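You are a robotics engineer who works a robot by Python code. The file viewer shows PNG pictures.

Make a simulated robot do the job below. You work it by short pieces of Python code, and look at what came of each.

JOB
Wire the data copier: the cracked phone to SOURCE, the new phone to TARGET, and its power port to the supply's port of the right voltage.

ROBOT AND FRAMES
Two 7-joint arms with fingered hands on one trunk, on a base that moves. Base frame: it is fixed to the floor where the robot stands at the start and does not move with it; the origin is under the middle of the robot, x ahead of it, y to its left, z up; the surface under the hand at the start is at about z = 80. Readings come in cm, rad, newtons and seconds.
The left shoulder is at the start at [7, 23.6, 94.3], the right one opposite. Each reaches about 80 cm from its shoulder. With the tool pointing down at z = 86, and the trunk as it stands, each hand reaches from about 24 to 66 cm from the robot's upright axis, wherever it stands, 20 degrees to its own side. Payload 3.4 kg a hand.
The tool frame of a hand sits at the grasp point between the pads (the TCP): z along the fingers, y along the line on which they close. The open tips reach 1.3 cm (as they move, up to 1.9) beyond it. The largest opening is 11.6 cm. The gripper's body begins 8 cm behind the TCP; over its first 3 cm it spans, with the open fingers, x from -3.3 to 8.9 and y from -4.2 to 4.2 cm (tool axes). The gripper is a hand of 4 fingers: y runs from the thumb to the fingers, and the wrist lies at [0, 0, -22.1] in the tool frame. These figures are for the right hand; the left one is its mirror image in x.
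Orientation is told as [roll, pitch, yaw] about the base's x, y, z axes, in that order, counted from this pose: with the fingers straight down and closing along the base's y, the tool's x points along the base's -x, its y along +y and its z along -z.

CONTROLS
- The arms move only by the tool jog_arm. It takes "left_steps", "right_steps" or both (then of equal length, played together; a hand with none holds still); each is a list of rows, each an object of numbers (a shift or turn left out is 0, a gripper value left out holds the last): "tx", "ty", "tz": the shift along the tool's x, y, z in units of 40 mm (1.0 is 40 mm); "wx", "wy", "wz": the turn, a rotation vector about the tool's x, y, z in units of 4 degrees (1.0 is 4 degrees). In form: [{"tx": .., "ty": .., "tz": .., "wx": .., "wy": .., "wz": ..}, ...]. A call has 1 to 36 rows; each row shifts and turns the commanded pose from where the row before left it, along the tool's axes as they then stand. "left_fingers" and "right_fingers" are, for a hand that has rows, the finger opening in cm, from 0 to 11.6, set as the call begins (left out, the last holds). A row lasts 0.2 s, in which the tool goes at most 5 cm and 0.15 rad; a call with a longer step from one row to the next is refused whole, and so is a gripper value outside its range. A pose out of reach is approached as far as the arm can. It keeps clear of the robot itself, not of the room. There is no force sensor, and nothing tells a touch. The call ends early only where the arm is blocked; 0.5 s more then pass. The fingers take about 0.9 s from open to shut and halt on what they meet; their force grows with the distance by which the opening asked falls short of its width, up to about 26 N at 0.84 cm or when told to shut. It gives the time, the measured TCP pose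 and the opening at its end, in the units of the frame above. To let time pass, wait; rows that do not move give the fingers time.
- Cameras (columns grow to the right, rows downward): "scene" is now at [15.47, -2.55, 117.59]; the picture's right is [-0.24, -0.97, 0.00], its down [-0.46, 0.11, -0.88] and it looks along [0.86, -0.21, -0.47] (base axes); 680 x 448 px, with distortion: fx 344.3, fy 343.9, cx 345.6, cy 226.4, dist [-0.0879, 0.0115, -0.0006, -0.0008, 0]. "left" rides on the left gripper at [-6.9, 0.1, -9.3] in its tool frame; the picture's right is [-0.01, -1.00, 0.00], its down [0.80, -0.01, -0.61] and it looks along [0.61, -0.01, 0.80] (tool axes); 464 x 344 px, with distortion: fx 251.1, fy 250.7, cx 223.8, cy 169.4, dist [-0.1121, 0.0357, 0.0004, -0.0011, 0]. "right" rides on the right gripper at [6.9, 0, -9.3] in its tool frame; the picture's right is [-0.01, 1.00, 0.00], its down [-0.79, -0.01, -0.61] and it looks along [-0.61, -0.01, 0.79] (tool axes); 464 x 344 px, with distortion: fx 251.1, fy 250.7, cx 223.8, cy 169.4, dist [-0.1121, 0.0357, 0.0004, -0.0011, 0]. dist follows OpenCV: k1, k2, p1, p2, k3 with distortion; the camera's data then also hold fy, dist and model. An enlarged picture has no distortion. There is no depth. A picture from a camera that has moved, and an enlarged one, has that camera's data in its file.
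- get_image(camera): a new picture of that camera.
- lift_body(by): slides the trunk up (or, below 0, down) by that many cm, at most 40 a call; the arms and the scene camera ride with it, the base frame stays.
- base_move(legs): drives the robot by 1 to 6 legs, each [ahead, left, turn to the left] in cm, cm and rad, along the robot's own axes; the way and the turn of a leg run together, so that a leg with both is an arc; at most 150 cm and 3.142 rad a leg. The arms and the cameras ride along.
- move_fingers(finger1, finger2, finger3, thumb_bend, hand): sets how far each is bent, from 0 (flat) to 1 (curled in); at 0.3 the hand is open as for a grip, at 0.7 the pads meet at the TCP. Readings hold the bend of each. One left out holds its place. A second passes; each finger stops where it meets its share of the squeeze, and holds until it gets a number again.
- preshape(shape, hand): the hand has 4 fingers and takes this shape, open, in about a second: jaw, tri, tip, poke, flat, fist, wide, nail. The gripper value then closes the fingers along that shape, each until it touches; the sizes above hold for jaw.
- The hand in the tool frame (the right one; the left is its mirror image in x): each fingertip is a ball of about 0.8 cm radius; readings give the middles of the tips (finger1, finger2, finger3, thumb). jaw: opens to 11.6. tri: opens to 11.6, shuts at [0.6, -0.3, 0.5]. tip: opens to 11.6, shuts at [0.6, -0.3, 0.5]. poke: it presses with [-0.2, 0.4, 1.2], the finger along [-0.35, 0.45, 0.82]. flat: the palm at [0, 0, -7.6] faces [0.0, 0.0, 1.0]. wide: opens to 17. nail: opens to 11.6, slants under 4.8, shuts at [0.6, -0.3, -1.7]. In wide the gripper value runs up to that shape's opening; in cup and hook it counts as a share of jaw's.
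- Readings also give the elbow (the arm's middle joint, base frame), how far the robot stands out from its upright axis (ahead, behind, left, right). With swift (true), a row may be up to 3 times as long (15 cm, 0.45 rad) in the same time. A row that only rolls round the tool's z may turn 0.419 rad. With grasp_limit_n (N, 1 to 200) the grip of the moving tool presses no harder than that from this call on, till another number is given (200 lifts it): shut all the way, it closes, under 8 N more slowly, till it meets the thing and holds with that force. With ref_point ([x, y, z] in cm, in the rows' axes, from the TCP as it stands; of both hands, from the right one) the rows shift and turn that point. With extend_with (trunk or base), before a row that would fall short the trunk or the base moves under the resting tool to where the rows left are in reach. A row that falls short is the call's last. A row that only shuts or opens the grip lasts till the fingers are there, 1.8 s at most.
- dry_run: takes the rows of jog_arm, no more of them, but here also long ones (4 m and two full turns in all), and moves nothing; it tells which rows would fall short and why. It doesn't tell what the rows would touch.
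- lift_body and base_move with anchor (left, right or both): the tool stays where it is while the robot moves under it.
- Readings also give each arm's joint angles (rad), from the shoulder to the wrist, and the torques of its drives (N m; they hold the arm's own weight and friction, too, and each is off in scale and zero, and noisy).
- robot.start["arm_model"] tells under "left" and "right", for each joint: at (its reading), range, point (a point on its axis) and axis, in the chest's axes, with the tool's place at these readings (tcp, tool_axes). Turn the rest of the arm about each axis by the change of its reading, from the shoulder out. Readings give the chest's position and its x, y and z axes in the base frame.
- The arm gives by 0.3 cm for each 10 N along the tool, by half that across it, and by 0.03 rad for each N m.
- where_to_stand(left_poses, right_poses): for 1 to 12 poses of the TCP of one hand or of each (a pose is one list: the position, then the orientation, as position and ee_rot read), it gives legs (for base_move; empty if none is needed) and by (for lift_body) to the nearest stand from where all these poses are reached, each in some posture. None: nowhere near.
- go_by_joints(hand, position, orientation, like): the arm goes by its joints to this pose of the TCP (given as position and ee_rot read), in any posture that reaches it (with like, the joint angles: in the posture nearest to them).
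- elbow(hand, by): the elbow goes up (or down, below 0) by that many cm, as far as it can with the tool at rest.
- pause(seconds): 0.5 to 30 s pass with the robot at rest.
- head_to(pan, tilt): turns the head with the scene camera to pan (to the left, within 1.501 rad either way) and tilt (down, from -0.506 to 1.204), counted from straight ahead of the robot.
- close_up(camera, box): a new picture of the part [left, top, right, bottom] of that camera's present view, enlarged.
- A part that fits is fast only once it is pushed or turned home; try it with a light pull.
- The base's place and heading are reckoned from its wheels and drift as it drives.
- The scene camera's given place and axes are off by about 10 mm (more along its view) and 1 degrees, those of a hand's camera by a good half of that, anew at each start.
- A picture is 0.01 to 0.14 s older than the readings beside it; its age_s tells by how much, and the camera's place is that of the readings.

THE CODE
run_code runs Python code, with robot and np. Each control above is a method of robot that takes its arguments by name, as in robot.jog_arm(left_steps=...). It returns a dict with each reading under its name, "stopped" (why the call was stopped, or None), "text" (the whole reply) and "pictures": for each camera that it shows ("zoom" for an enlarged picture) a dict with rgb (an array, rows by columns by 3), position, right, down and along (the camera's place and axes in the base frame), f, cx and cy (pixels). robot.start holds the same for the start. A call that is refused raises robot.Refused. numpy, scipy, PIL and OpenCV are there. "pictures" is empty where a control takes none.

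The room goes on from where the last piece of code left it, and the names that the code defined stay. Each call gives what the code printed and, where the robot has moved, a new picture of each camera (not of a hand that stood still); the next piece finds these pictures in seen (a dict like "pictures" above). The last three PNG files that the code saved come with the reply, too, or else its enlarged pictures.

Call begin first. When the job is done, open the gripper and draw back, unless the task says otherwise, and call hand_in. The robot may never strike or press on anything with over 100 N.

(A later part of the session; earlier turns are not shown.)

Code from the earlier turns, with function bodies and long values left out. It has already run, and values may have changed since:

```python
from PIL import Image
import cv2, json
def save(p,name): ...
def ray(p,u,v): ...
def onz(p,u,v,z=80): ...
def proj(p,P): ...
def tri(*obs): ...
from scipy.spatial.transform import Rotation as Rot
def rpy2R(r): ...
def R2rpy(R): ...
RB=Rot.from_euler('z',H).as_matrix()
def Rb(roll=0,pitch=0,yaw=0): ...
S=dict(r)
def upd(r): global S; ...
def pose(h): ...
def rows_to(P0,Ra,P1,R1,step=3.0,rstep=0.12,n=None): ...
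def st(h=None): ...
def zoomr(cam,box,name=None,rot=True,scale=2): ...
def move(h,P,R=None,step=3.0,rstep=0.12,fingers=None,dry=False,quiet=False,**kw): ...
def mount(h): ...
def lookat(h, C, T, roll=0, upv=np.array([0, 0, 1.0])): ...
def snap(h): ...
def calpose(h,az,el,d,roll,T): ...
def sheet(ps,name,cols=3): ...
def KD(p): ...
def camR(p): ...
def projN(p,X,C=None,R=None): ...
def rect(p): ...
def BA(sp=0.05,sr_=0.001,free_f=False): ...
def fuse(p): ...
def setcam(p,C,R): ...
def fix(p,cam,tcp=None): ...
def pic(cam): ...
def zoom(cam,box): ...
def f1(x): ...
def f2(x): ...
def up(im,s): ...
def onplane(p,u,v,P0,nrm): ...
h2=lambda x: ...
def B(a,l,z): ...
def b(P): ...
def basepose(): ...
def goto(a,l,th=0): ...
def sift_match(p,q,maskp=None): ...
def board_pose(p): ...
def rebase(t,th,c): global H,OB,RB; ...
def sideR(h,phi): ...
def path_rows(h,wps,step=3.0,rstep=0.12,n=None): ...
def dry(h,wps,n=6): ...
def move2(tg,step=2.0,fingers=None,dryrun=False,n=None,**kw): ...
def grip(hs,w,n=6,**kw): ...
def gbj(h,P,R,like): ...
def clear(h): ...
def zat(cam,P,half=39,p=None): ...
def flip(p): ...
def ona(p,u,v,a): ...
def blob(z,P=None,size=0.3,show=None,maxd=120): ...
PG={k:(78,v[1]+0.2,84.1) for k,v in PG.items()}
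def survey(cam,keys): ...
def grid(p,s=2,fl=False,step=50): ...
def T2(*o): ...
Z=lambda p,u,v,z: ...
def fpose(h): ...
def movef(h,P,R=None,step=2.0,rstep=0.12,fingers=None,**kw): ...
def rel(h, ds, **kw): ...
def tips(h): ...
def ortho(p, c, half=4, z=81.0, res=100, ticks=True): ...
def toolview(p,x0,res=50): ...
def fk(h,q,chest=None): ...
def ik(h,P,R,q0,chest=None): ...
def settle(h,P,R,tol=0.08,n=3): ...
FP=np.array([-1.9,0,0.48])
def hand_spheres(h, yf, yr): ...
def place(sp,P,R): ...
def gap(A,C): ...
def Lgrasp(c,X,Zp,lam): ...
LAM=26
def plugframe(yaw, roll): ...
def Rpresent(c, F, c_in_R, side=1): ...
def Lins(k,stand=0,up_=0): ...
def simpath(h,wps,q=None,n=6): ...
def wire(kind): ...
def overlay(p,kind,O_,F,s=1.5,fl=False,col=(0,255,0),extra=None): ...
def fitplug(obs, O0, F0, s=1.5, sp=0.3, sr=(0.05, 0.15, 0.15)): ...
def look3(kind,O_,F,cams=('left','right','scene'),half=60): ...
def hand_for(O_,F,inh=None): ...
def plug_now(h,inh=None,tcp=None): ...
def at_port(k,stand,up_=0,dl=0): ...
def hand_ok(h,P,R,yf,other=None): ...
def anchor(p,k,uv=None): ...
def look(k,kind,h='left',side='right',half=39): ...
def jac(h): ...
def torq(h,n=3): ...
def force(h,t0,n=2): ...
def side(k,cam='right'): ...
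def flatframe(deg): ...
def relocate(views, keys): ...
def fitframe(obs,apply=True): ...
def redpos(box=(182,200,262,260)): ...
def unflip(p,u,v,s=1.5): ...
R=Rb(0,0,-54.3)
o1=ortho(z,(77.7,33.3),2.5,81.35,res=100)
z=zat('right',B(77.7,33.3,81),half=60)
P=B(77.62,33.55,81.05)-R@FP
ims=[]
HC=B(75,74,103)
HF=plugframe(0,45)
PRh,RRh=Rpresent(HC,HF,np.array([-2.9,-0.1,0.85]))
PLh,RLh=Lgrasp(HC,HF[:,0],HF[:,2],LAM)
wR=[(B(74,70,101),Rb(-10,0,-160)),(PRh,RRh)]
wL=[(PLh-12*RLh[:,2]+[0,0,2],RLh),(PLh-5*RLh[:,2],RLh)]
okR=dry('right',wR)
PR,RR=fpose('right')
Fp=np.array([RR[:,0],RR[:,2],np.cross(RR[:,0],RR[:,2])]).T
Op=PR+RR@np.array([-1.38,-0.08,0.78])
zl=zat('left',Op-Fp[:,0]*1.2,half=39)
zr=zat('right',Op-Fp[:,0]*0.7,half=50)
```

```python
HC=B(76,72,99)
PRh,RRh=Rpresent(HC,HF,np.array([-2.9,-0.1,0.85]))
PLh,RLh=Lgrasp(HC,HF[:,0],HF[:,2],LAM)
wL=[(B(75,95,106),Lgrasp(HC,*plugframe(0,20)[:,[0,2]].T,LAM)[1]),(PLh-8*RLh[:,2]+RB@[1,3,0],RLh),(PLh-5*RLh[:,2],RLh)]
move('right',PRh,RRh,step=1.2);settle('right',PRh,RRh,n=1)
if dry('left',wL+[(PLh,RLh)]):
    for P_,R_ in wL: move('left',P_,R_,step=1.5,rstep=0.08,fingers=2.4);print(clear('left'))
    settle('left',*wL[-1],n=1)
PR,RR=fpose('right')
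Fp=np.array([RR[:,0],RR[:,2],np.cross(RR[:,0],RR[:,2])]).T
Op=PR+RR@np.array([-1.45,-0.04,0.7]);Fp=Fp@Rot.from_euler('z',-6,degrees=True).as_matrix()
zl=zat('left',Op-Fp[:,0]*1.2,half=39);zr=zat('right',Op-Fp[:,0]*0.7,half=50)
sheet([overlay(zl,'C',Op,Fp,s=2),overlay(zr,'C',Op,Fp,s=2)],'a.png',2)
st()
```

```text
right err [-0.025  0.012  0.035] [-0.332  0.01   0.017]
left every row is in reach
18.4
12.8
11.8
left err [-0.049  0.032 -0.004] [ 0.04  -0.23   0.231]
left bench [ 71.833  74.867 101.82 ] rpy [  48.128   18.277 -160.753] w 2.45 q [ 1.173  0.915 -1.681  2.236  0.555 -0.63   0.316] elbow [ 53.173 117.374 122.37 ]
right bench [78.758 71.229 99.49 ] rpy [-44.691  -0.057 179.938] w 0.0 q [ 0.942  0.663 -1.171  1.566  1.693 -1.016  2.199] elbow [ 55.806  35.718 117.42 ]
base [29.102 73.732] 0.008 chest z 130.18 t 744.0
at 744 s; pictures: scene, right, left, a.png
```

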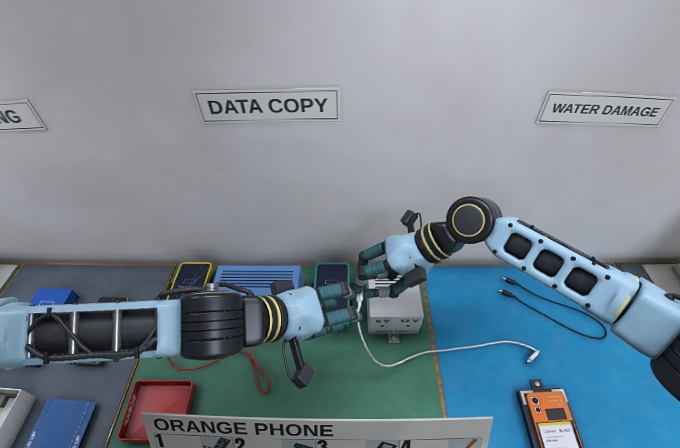

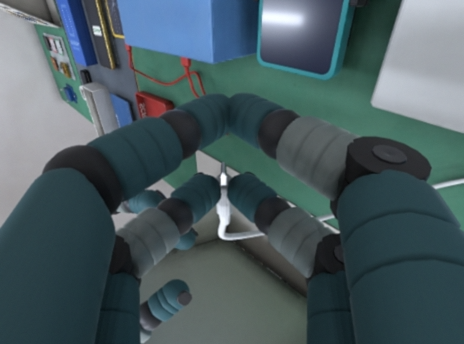

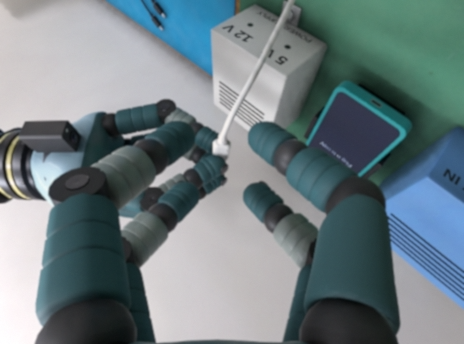

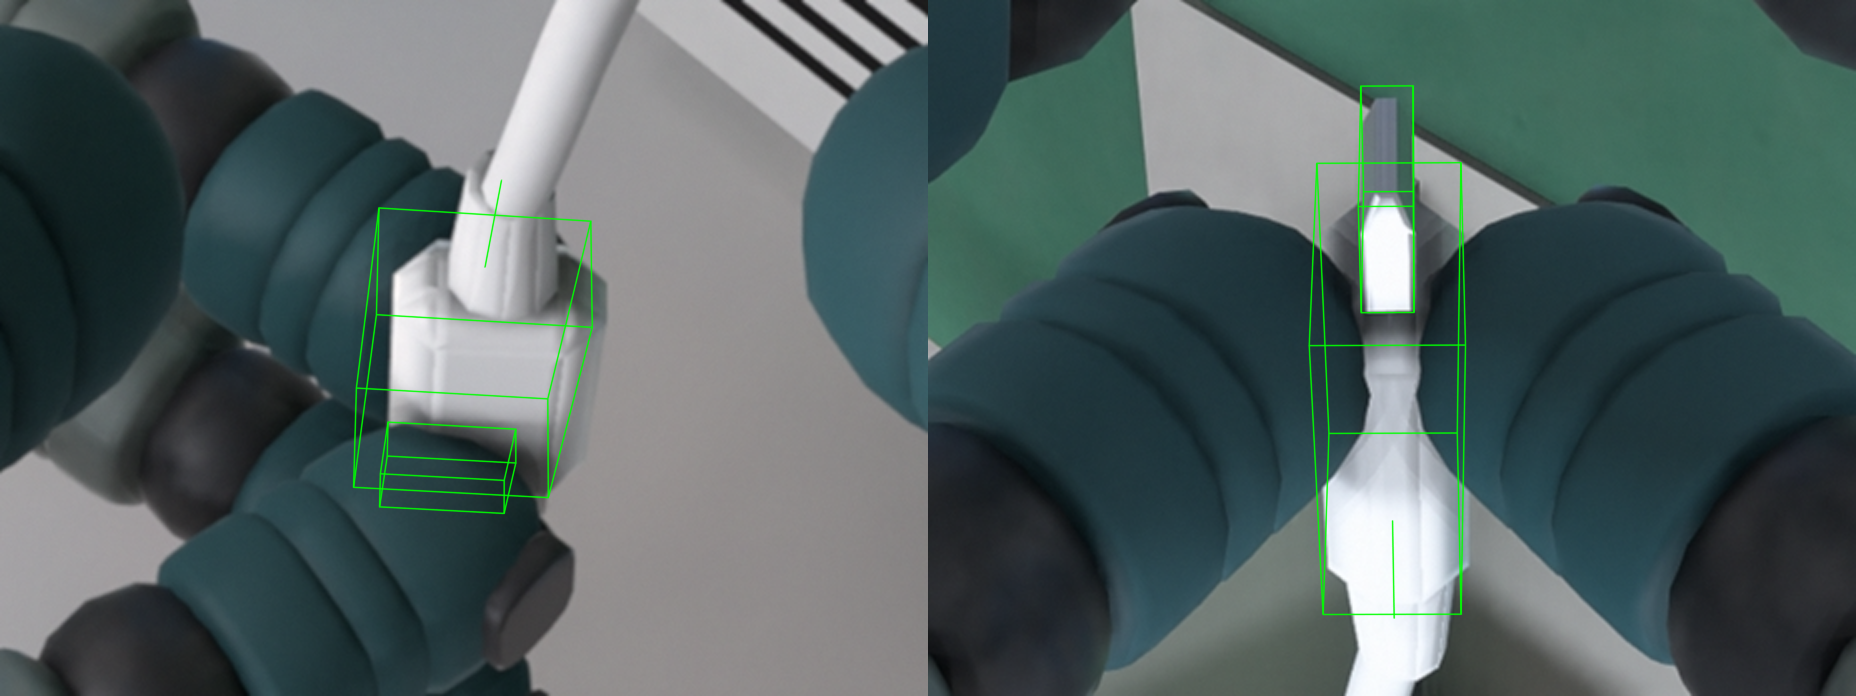

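```python
Op,Fp=fitplug([(zl,(-3.0,0,0),512,182),(zl,(-2.1,0,0),501,280),(zl,(-0.25,0.625,0.1),583,462),(zr,(0,-.415,0),460,311),(zr,(.70,-.3,0),459,200),(zr,(.70,.3,0),458,99),(zr,(-2.05,-.5,0),470,597)],Op,Fp,s=2,sr=(.02,.1,.1))
PLg,RLg=Lgrasp(Op-1.55*Fp[:,0],Fp[:,0],Fp[:,2],LAM)
print([round(gap(place(hand_spheres('left',a_,b_),PLg,RLg),place(hand_spheres('right',0.85,0.6),PR,RR))[0],2) for a_,b_ in [(2,2),(1.15,.6)]])
movef('left',PLg-3*RLg[:,2],RLg,step=0.8);settle('left',PLg-3*RLg[:,2],RLg,n=1)
movef('left',PLg-1*RLg[:,2],RLg,step=0.4);settle('left',PLg-1*RLg[:,2],RLg,n=1)
movef('left',PLg,RLg,step=0.25);settle('left',PLg,RLg,n=2)
zz=look3('C',Op,Fp,cams=('left','right'))
print([(Fp.T@(zz['left']['tcp'][0]+zz['left']['tcp'][1]@np.array(t)-Op)) for t in S['left_fingertips']])
```

```text
fit shift [-0.089  0.099  0.034] turn [1.512 0.815 0.596] res cm [ 0.02  0.   -0.01 -0.07 -0.09 -0.12 -0.03 -0.01 -0.02 -0.06 -0.03  0.01
 -0.08 -0.06]
[np.float64(0.45), np.float64(0.04)]
left err [-0.006  0.022  0.054] [-0.149  0.006 -0.259]
left err [ 0.098  0.115 -0.266] [ 0.342 -0.195  0.128]
left err [-0.012 -0.039  0.05 ] [-0.179  0.08  -0.245]
[array([-4.896, -2.025, -1.726]), array([-1.597, -2.016,  0.113]), array([-1.656,  1.874,  0.056]), array([-4.985,  1.895, -1.675])]
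at 753 s; pictures: scene, left, a.png
```

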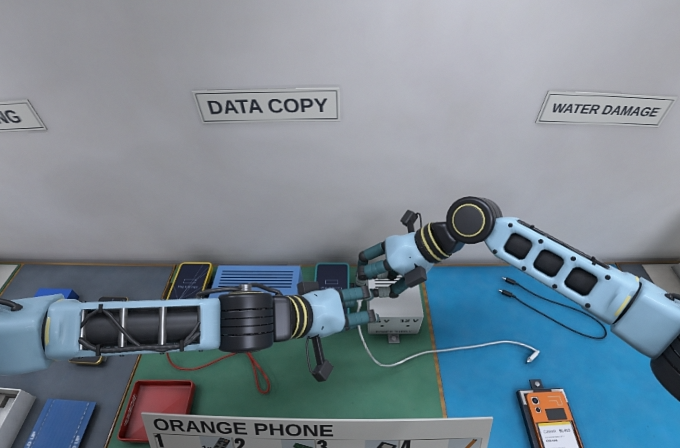

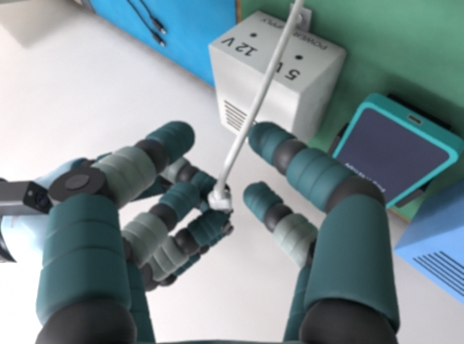

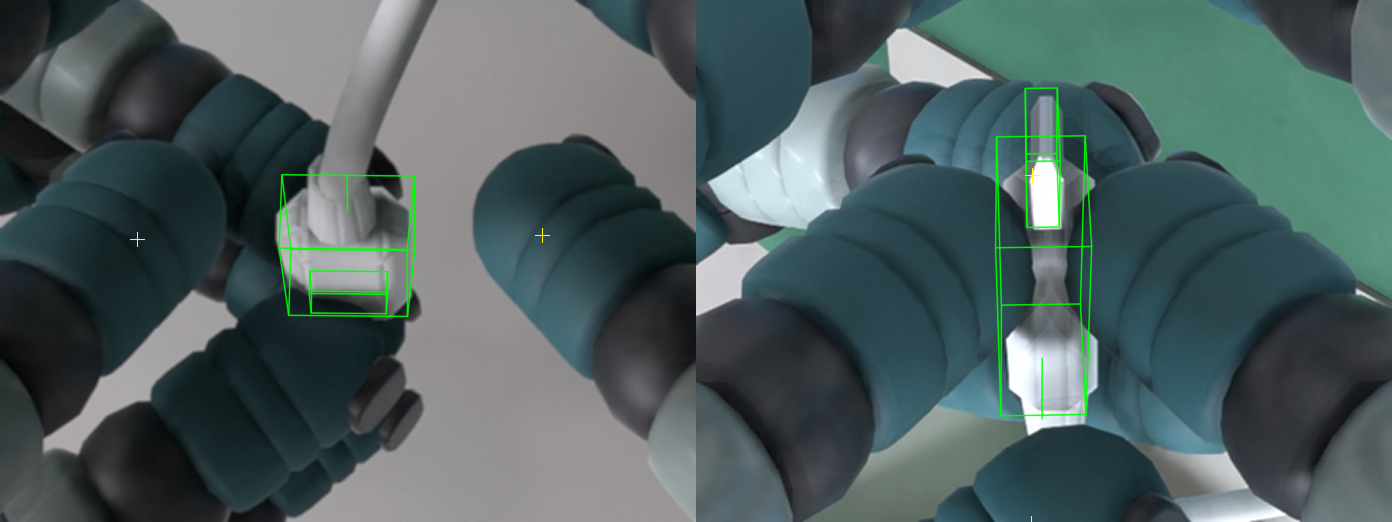

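```python
rel('left',[RB.T@(-0.06*Fp[:,2])]*2);upd(robot.pause(seconds=0.5))
zz=look3('C',Op,Fp,cams=('left','right'));a0=overlay(zz['right'],'C',Op,Fp)
print([(Fp.T@(zz['left']['tcp'][0]+zz['left']['tcp'][1]@np.array(t)-Op)) for t in S['left_fingertips'][1:3]])
grip('left',0,n=8,grasp_limit_n=16)
grip('right',1.9,n=6)
a2=overlay(zat('left',Op-Fp[:,0]*0.8,half=60),'C',Op,Fp)
PR,RR=fpose('right')
movef('right',PR-1.0*RR[:,2]+1.2*RR[:,0],RR,step=0.4)
movef('right',PR-3.5*RR[:,2]+3.0*RR[:,0],RR,step=0.8)
upd(robot.pause(seconds=0.5))
zl=zat('left',Op-Fp[:,0]*0.8,half=50);zr=zat('right',Op-Fp[:,0]*0.8,half=45)
sheet([a0,a2,overlay(zl,'C',Op,Fp),overlay(zr,'C',Op,Fp)],'a.png',2)
print(S['left_fingertips'])
```

```text
[array([-1.527, -1.94 , -0.088]), array([-1.578,  1.95 , -0.15 ])]
left width 0.02 [[-1.89, 0.6, 0.62], [1.82, 1.2, 0.47], [1.95, -1.07, 0.32], [-1.89, -0.29, 0.54]] [0.7, 0.67, 0.68, 0.7]
right width 1.89 [[1.89, 1.71, 0.43], [-1.89, 1.81, 0.51], [-2.0, -1.81, 0.4], [1.94, -1.85, 0.47]] [0.64, 0.63, 0.63, 0.64]
[[-1.89, 0.6, 0.62], [1.82, 1.2, 0.47], [1.95, -1.07, 0.32], [-1.89, -0.29, 0.54]]
at 762 s; pictures: scene, right, left, a.png
```

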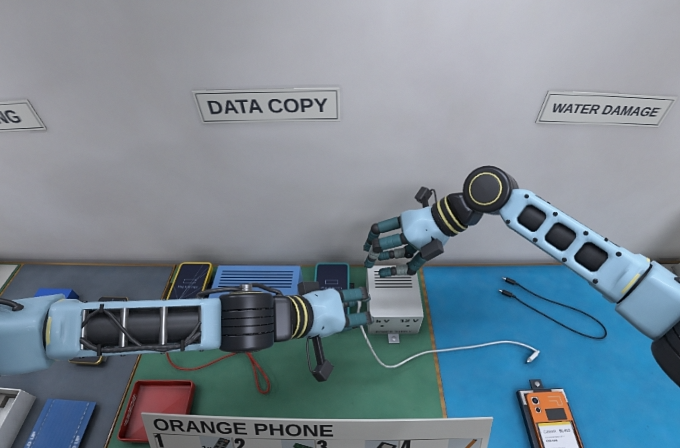

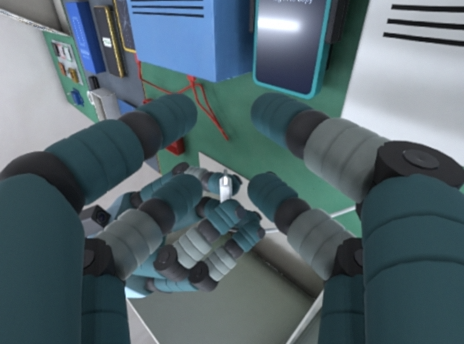

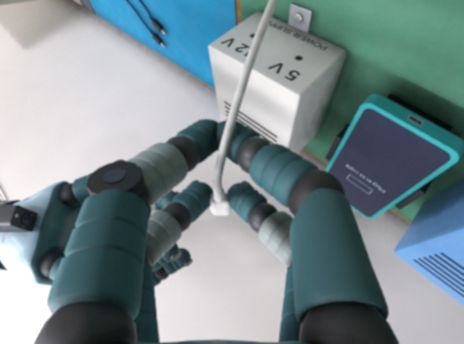

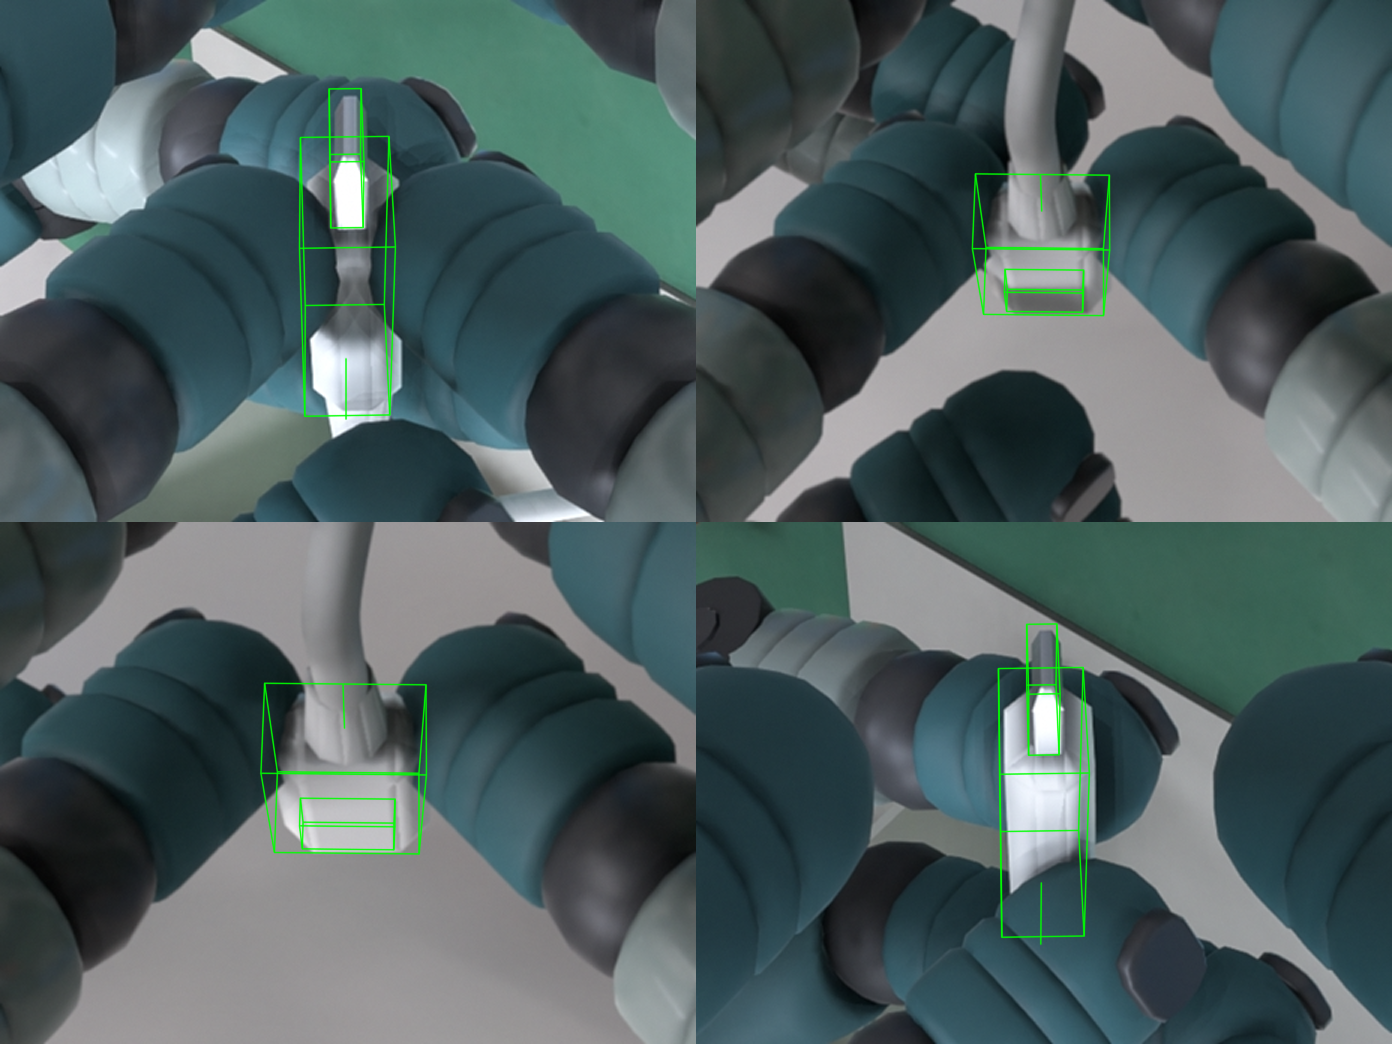

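```python
PL,RL=fpose('left');INH=(RL.T@(Op-0.04*Fp[:,2]-PL),RL.T@Fp);print(INH)
move('right',B(78,56,108),Rb(-20,0,-150),fingers=4,step=2)
wL=[hand_for(B(77,77.7,96),plugframe(0,10)),at_port('teal',1.9,4),at_port('teal',1.9,0)]
simpath('left',wL);print(hand_ok('left',*wL[-1],1.2))
if dry('left',wL):
    for P_,R_ in wL: move('left',P_,R_,step=1.2,rstep=0.08);print(clear('left'))
Tg=B(76.5,77.7,84);Lsp=place(hand_spheres('left',1.2,.6),*pose('left'))
PRv,RRv=lookat('right',B(72.5,54,94),Tg);print(b(PRv),hand_ok('right',PRv,RRv,2.8,Lsp))
wR=[(B(74,48,106),Rb(0,0,-60)),(B(73,52,102),Rb(0,0,30)),(PRv+RB@[0,-4,6],RRv),(PRv,RRv)]
if dry('right',wR):
    for P_,R_ in wR: move('right',P_,R_,step=2)
zr,zl,Op,Fp=look('teal','C')
st()
```

```text
(array([3.303, 0.001, 0.913]), array([[ 0.901, -0.002,  0.433],
       [-0.004, -1.   ,  0.005],
       [ 0.433, -0.006, -0.901]]))
left [73.6 77.6 95.4] q [ 1.32  0.58 -1.82  2.02  0.72 -1.16  0.14] err 0.0 board 11.8 elbow [ 60. 110. 123.]
left [72.8 77.8 87.4] q [ 1.21  0.39 -1.93  1.8   0.62 -1.22  0.16] err 0.0 board 8.9 elbow [ 60. 106. 120.]
left [72.8 77.8 83.4] q [ 1.14  0.35 -1.97  1.68  0.55 -1.15  0.18] err 0.0 board 8.0 elbow [ 60. 104. 118.]
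{'table': 1.2, 'copier': 4.7, 'supply': 5.0, 'teal': 2.5, 'board': 4.7}
left every row is in reach
12.5
8.8
8.1
[73.978 62.806 89.933] {'supply': 0.7}
right every row is in reach
model: front-port [-1.793  0.003  0.14 ] rpy [ 0.462 -0.188  0.135]
left bench [72.865 77.871 83.59 ] rpy [ -0.229  25.955 179.823] w 0.02 q [ 1.175  0.346 -2.     1.709  0.571 -1.154  0.206] elbow [ 60.056 104.137 118.64 ]
right bench [74.086 62.552 89.77 ] rpy [ -0.115 -30.138  81.16 ] w 3.93 q [ 0.908  0.894 -1.4    1.754  1.426 -0.866 -2.253] elbow [ 51.77   30.583 118.13 ]
base [29.102 73.732] 0.008 chest z 129.79 t 781.3
at 781 s; pictures: scene, right, left, a.png, b.png
```

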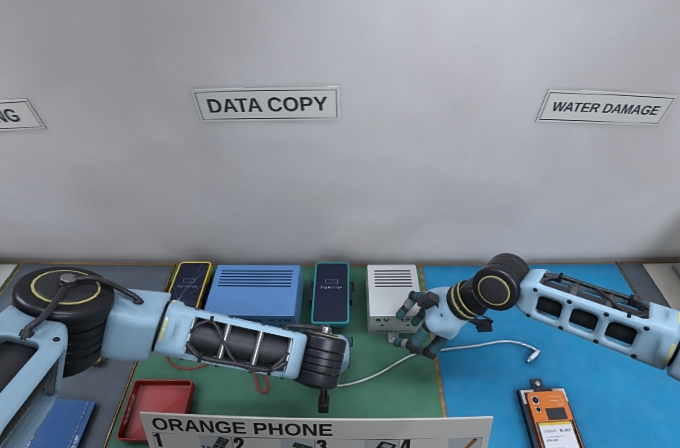

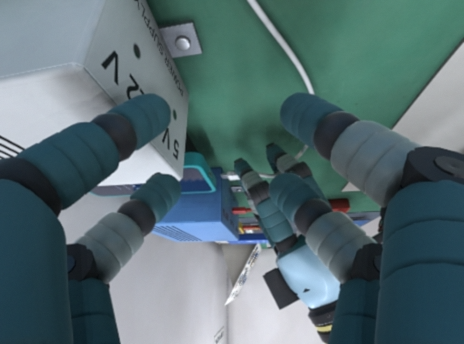

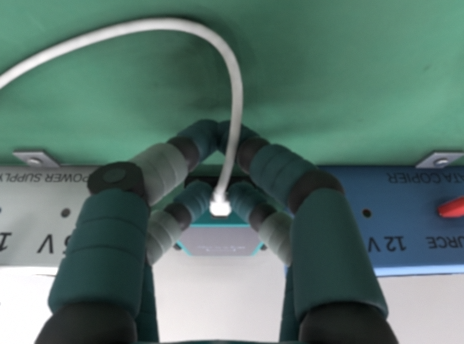

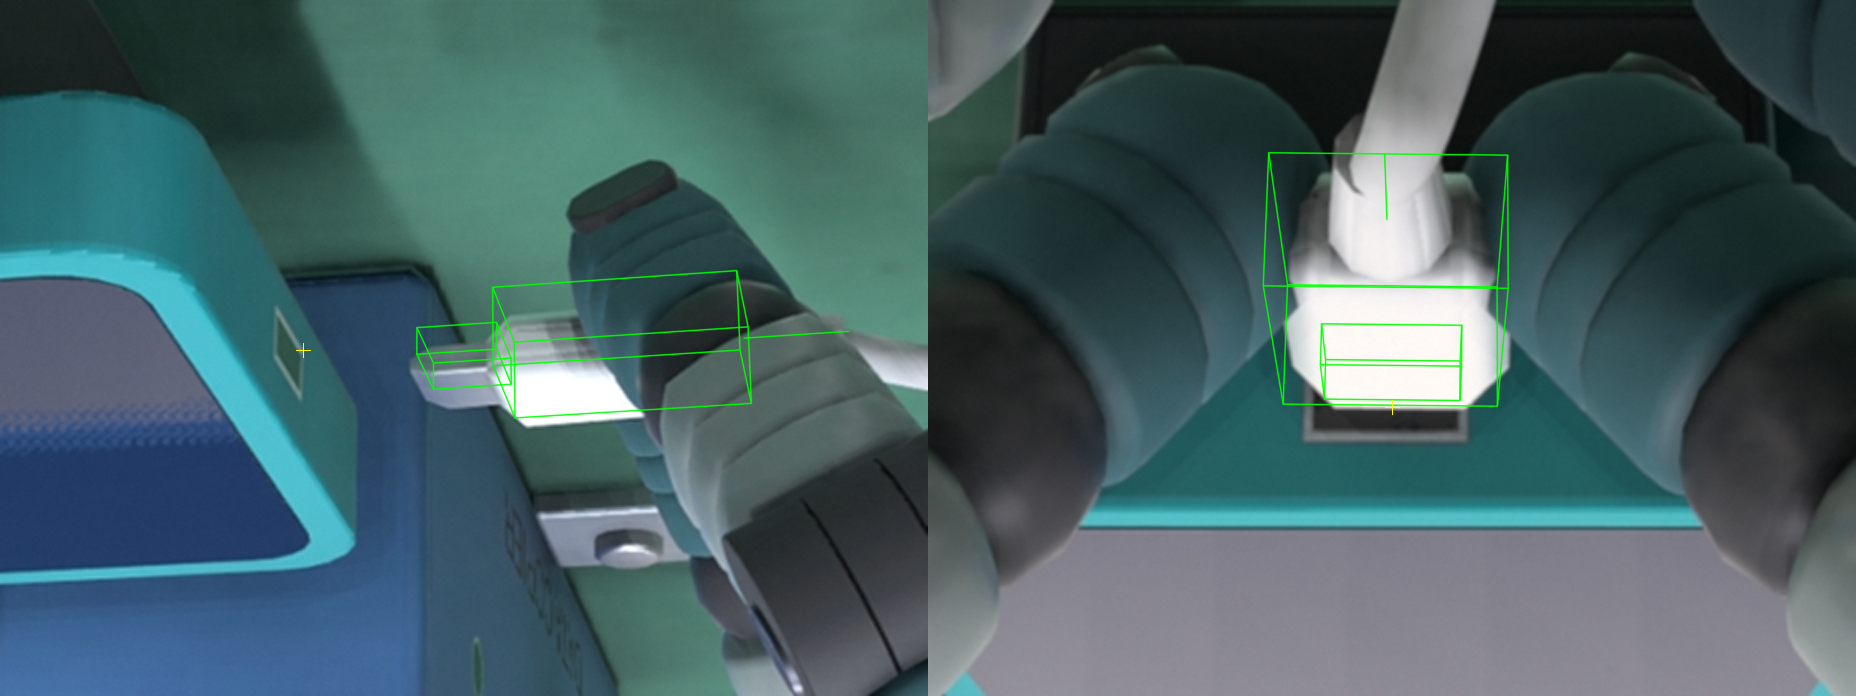

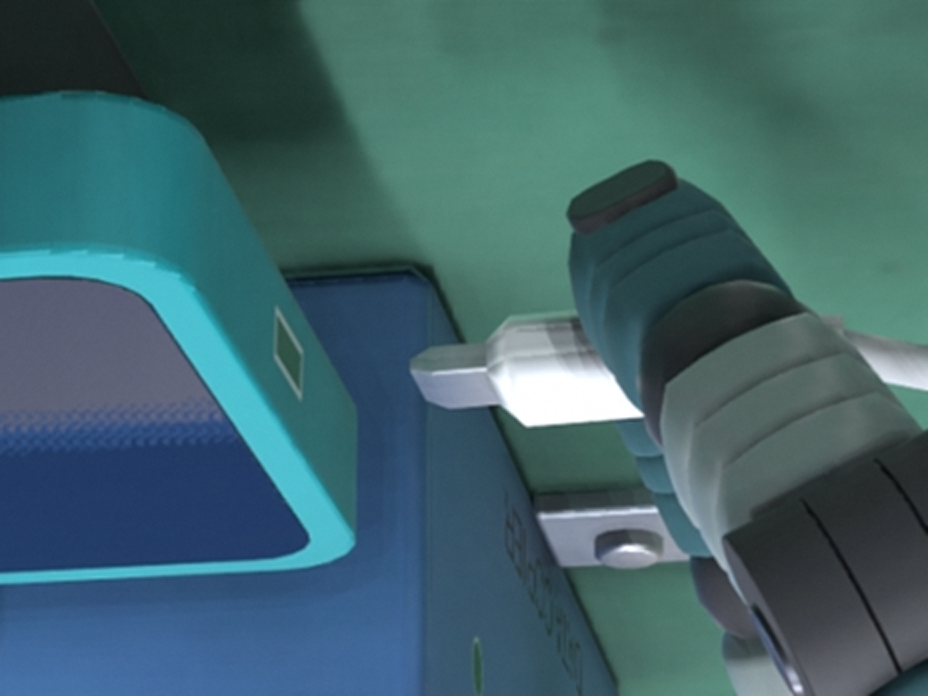

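```python
X,e=tri((zr,h2(288),h2(353)),(zl,h2(459),h2(404)));print(b(X),e)
PG['teal']=tuple((b(X)*0.7+np.array(PG['teal'])*0.3))
za=anchor(zr,'teal',(h2(288),h2(353)));la=anchor(zl,'teal',(h2(459),h2(404)))
O1,F1=fitplug([(za,(0.7,0,0),416,377),(za,(0,0,0),493,373),(za,(-3.0,0,0),845,340),(la,(-0.08,0,0.35),471,408),(la,(-2.1,0,0),464,230)],Op,Fp,s=2,sr=(0.01,0.1,0.1))
print('front-port',b(O1)-PG['teal'],Rot.from_matrix(RB.T@F1).as_euler('xyz',degrees=True))
PLc,RLc=zl['tcp'];PLc=PLc+la['shift'];INH=(RLc.T@(O1-PLc),RLc.T@F1);print(INH)
P,R=at_port('teal',1.5);movef('left',P,R,step=0.3);settle('left',P,R,n=2)
P,R=at_port('teal',0.95);movef('left',P,R,step=0.2);settle('left',P,R,n=1,tol=0.06)
zr,zl,Op,Fp=look('teal','C');print(clear('left'))
```

```text
[78.155 77.719 84.033] [0.04, 0.04]
right anchor shift [-0.048 -0.003 -0.033]
left anchor shift [0.01  0.02  0.032]
fit shift [0.03  0.072 0.1  ] turn [-0.006 -0.966  0.676] res cm [ 0.02  0.    0.03 -0.02 -0.04  0.02 -0.01  0.01 -0.   -0.02]
front-port [-1.851  0.093  0.253] [ 0.448 -1.159  0.803]
(array([ 3.35, -0.05,  0.86]), array([[ 0.908, -0.013,  0.418],
       [-0.016, -1.   ,  0.005],
       [ 0.418, -0.011, -0.908]]))
left err [-0.045 -0.062 -0.004] [0.009 0.158 0.085]
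left err [-0.006 -0.001  0.007] [0.066 0.264 0.123]
model: front-port [-0.953  0.006 -0.008] rpy [0.067 0.263 0.125]
8.9
at 786 s; pictures: scene, left, a.png, b.png
```

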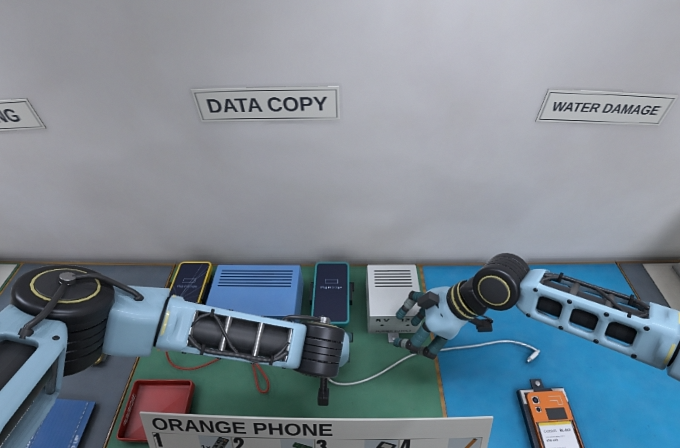

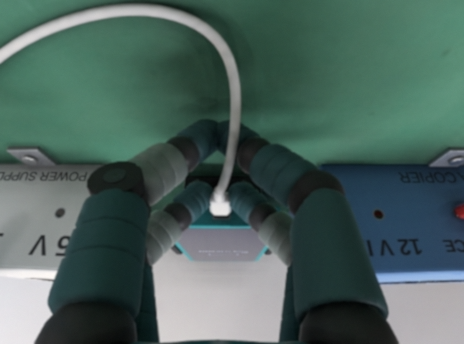

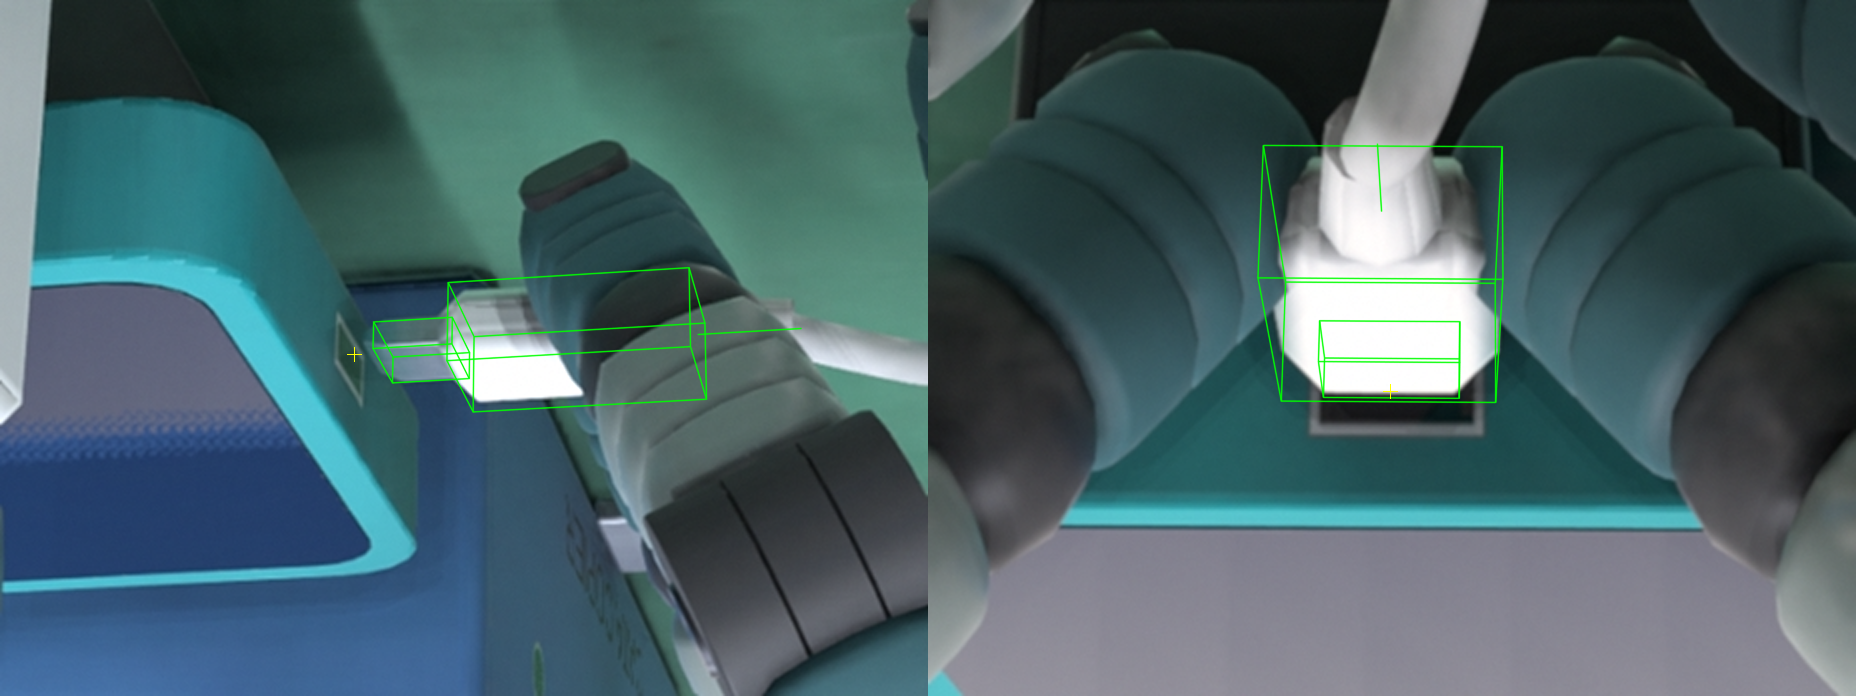

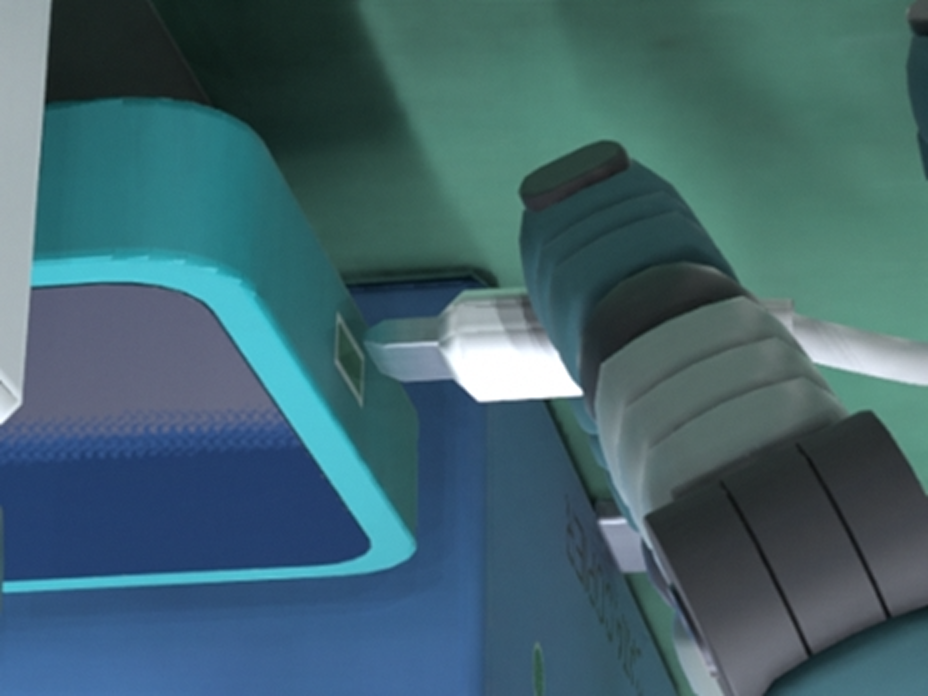

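```python
t0=torq('left',3)
ims=[]
rel('left',[(0.03,0.04,0.07)])
for i in range(3):
    rel('left',[(0.08,0,0)]*2+[(0.06,0,0)]);F_=force('left',t0);print(b(plug_now('left')[0])-PG['teal'])
    ims+=[side('teal'),zoom('left',(182,175,262,235))]
    if F_[0]>5: break
sheet([i['rgb'] for i in ims[0::2]]+[i['rgb'] for i in ims[1::2]],'a.png',len(ims)//2)
```

```text
push N [ 2.5 -0.2  0.5] dtau [ 1.3   0.19  0.83 -0.81 -0.46 -0.06  0.01]
[-0.724  0.097  0.035]
push N [ 5.4 -1.1 -1.8] dtau [ 1.69 -0.    1.07 -1.8  -0.87  0.    0.02]
[-0.563 -0.091  0.074]
at 792 s; pictures: scene, left, a.png
```

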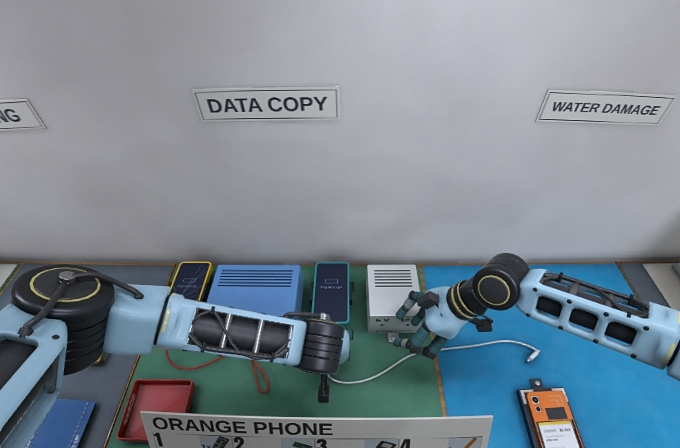

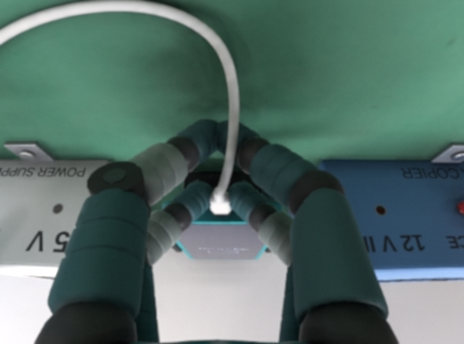

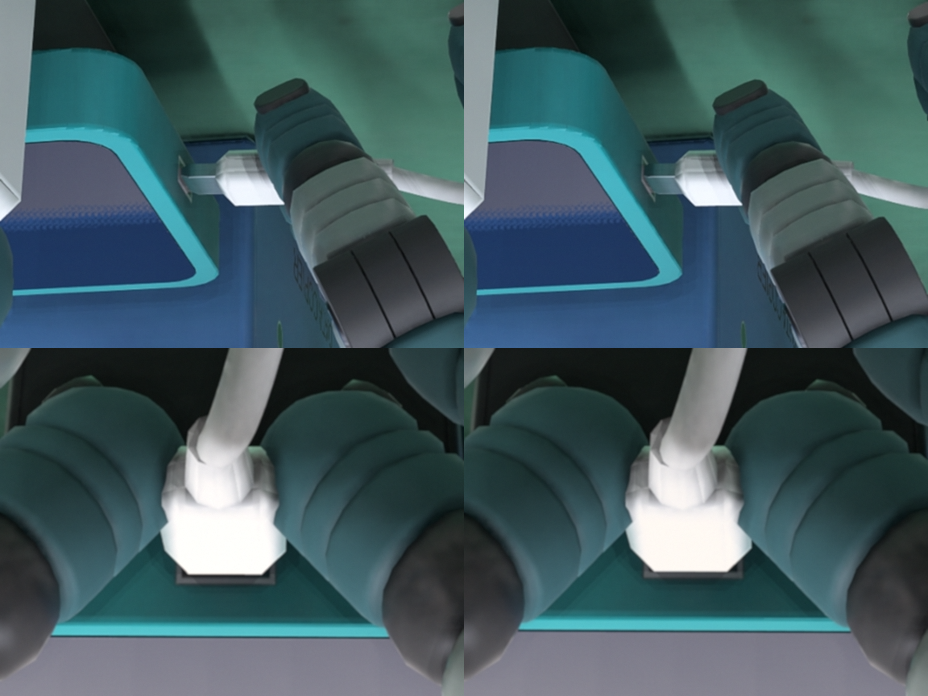

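```python
r=upd(robot.jog_arm(left_steps=[{'tx':0}]*4,grasp_limit_n=200));print(r['left_fingertips'])
ims=[]
for i in range(5):
    rel('left',[(0.08,0.01,0)]*2+[(0.04,0,0)]);F_=force('left',t0);print(b(plug_now('left')[0])-PG['teal'])
    ims+=[side('teal'),zoom('left',(182,175,262,235))]
    if F_[0]>11: break
sheet([i['rgb'] for i in ims[0::2]]+[i['rgb'] for i in ims[1::2]],'a.png',len(ims)//2 if len(ims)<9 else 4)
```

```text
[[-1.89, 0.6, 0.62], [1.91, 1.07, 0.43], [1.95, -1.07, 0.32], [-1.89, -0.29, 0.54]]
push N [ 6.6  0.8 -0.8] dtau [ 2.53  1.87  1.11 -2.41 -1.2  -0.36  0.08]
[-0.496  0.002  0.035]
push N [ 8.3  0.1 -0.7] dtau [ 3.15  1.68  1.86 -2.82 -1.52 -0.29  0.08]
[-0.445  0.035  0.153]
push N [11.  -0.3 -2.5] dtau [ 3.63  2.    1.99 -3.78 -1.9  -0.32  0.12]
[-0.407  0.05   0.106]
at 799 s; pictures: scene, a.png
```

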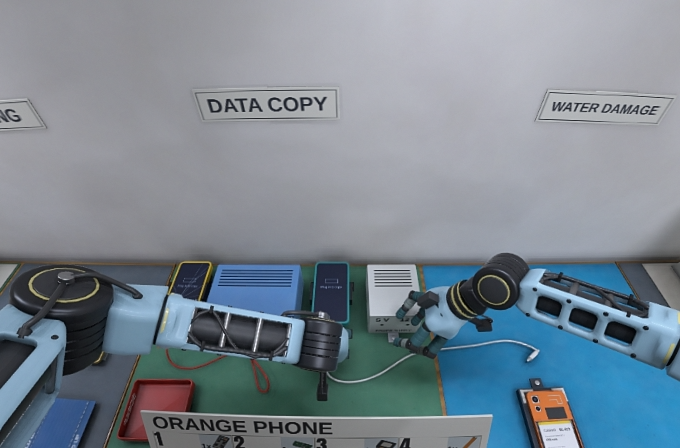

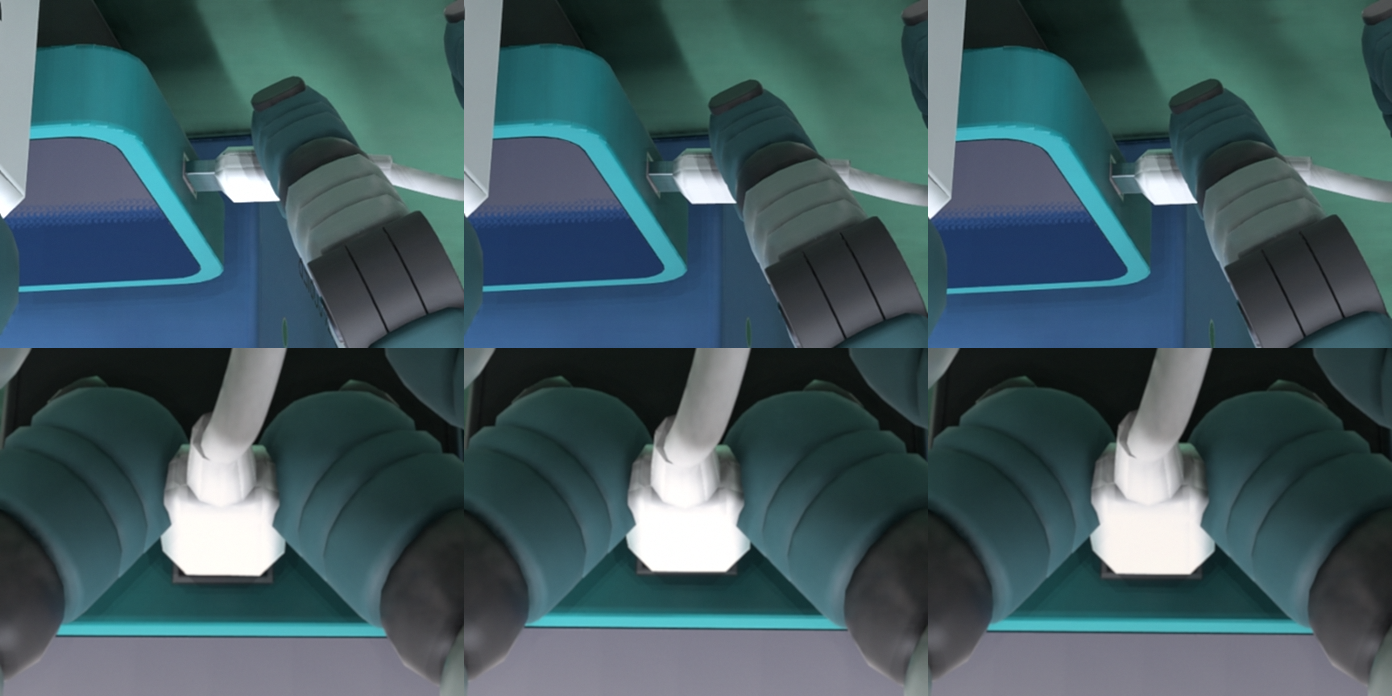

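```python
zr,zl,Op,Fp=look('teal','C');print(clear('left'));force('left',t0)
Image.fromarray(up(zr['rgb'][110:250,140:420],4)).save('b.png')
```

```text
model: front-port [-0.405  0.046  0.105] rpy [-0.225  0.21  -0.181]
9.5
push N [10.8 -0.2 -2.2] dtau [ 3.74  1.87  1.92 -3.73 -1.88 -0.34  0.04]
at 800 s; pictures: scene, a.png, b.png
```

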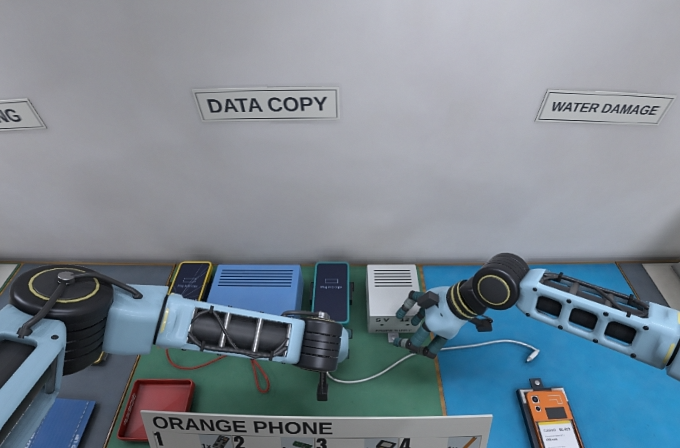

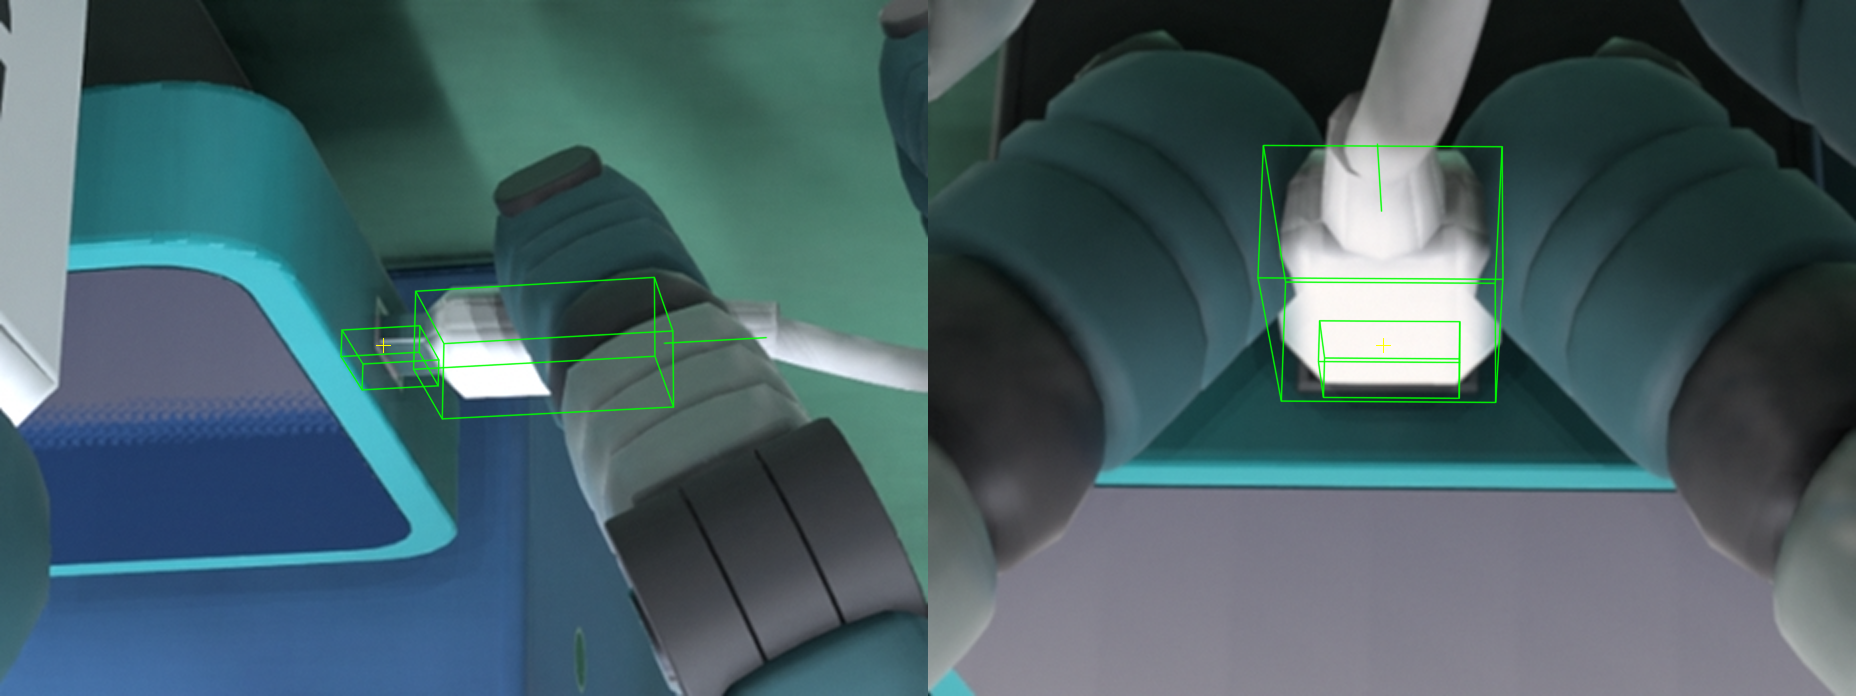

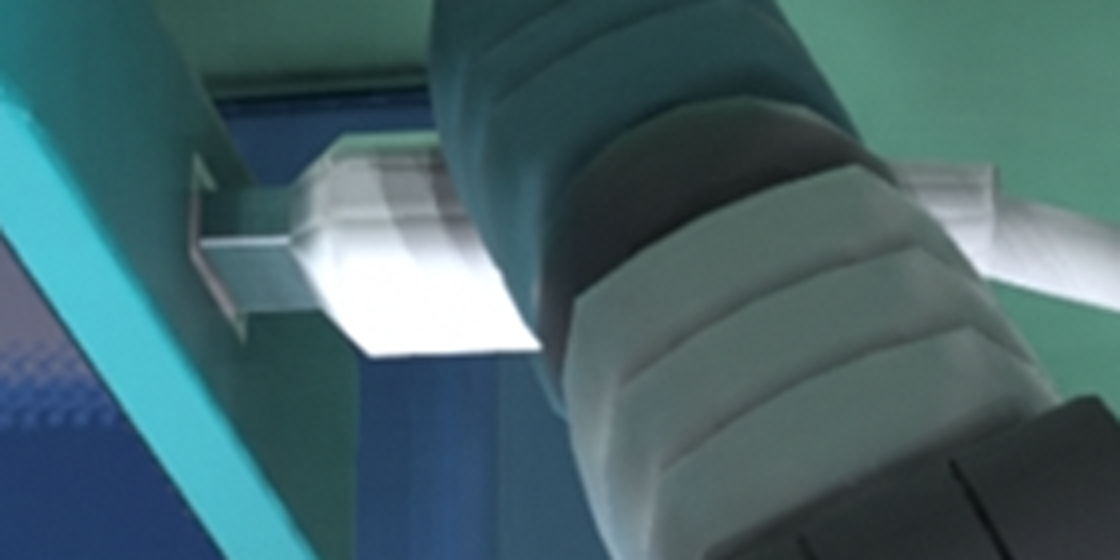

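```python
ims=[]
for i in range(4):
    rel('left',[(0.08,0,-0.015)]*2+[(0.04,0,0)]);F_=force('left',t0);d=b(plug_now('left')[0])-PG['teal'];print(d)
    ims+=[side('teal'),zoom('left',(182,175,262,235))]
    if F_[0]>16 or (d[0]>0.05 and F_[0]>11): break
sheet([i['rgb'] for i in ims[0::2]]+[i['rgb'] for i in ims[1::2]],'a.png',len(ims)//2)
```

```text
push N [10.2  0.1 -1.4] dtau [ 3.82  1.86  2.   -3.61 -1.77 -0.38  0.07]
[0.035 0.104 0.05 ]
push N [13.3  0.4 -2.4] dtau [ 4.66  2.57  2.23 -4.69 -2.36 -0.53  0.05]
[ 0.033 -0.007  0.075]
push N [17.7 -1.3 -2.3] dtau [ 6.16  2.74  3.88 -5.5  -3.38 -0.3   0.05]
[ 0.021  0.032 -0.043]
at 806 s; pictures: scene, left, a.png
```

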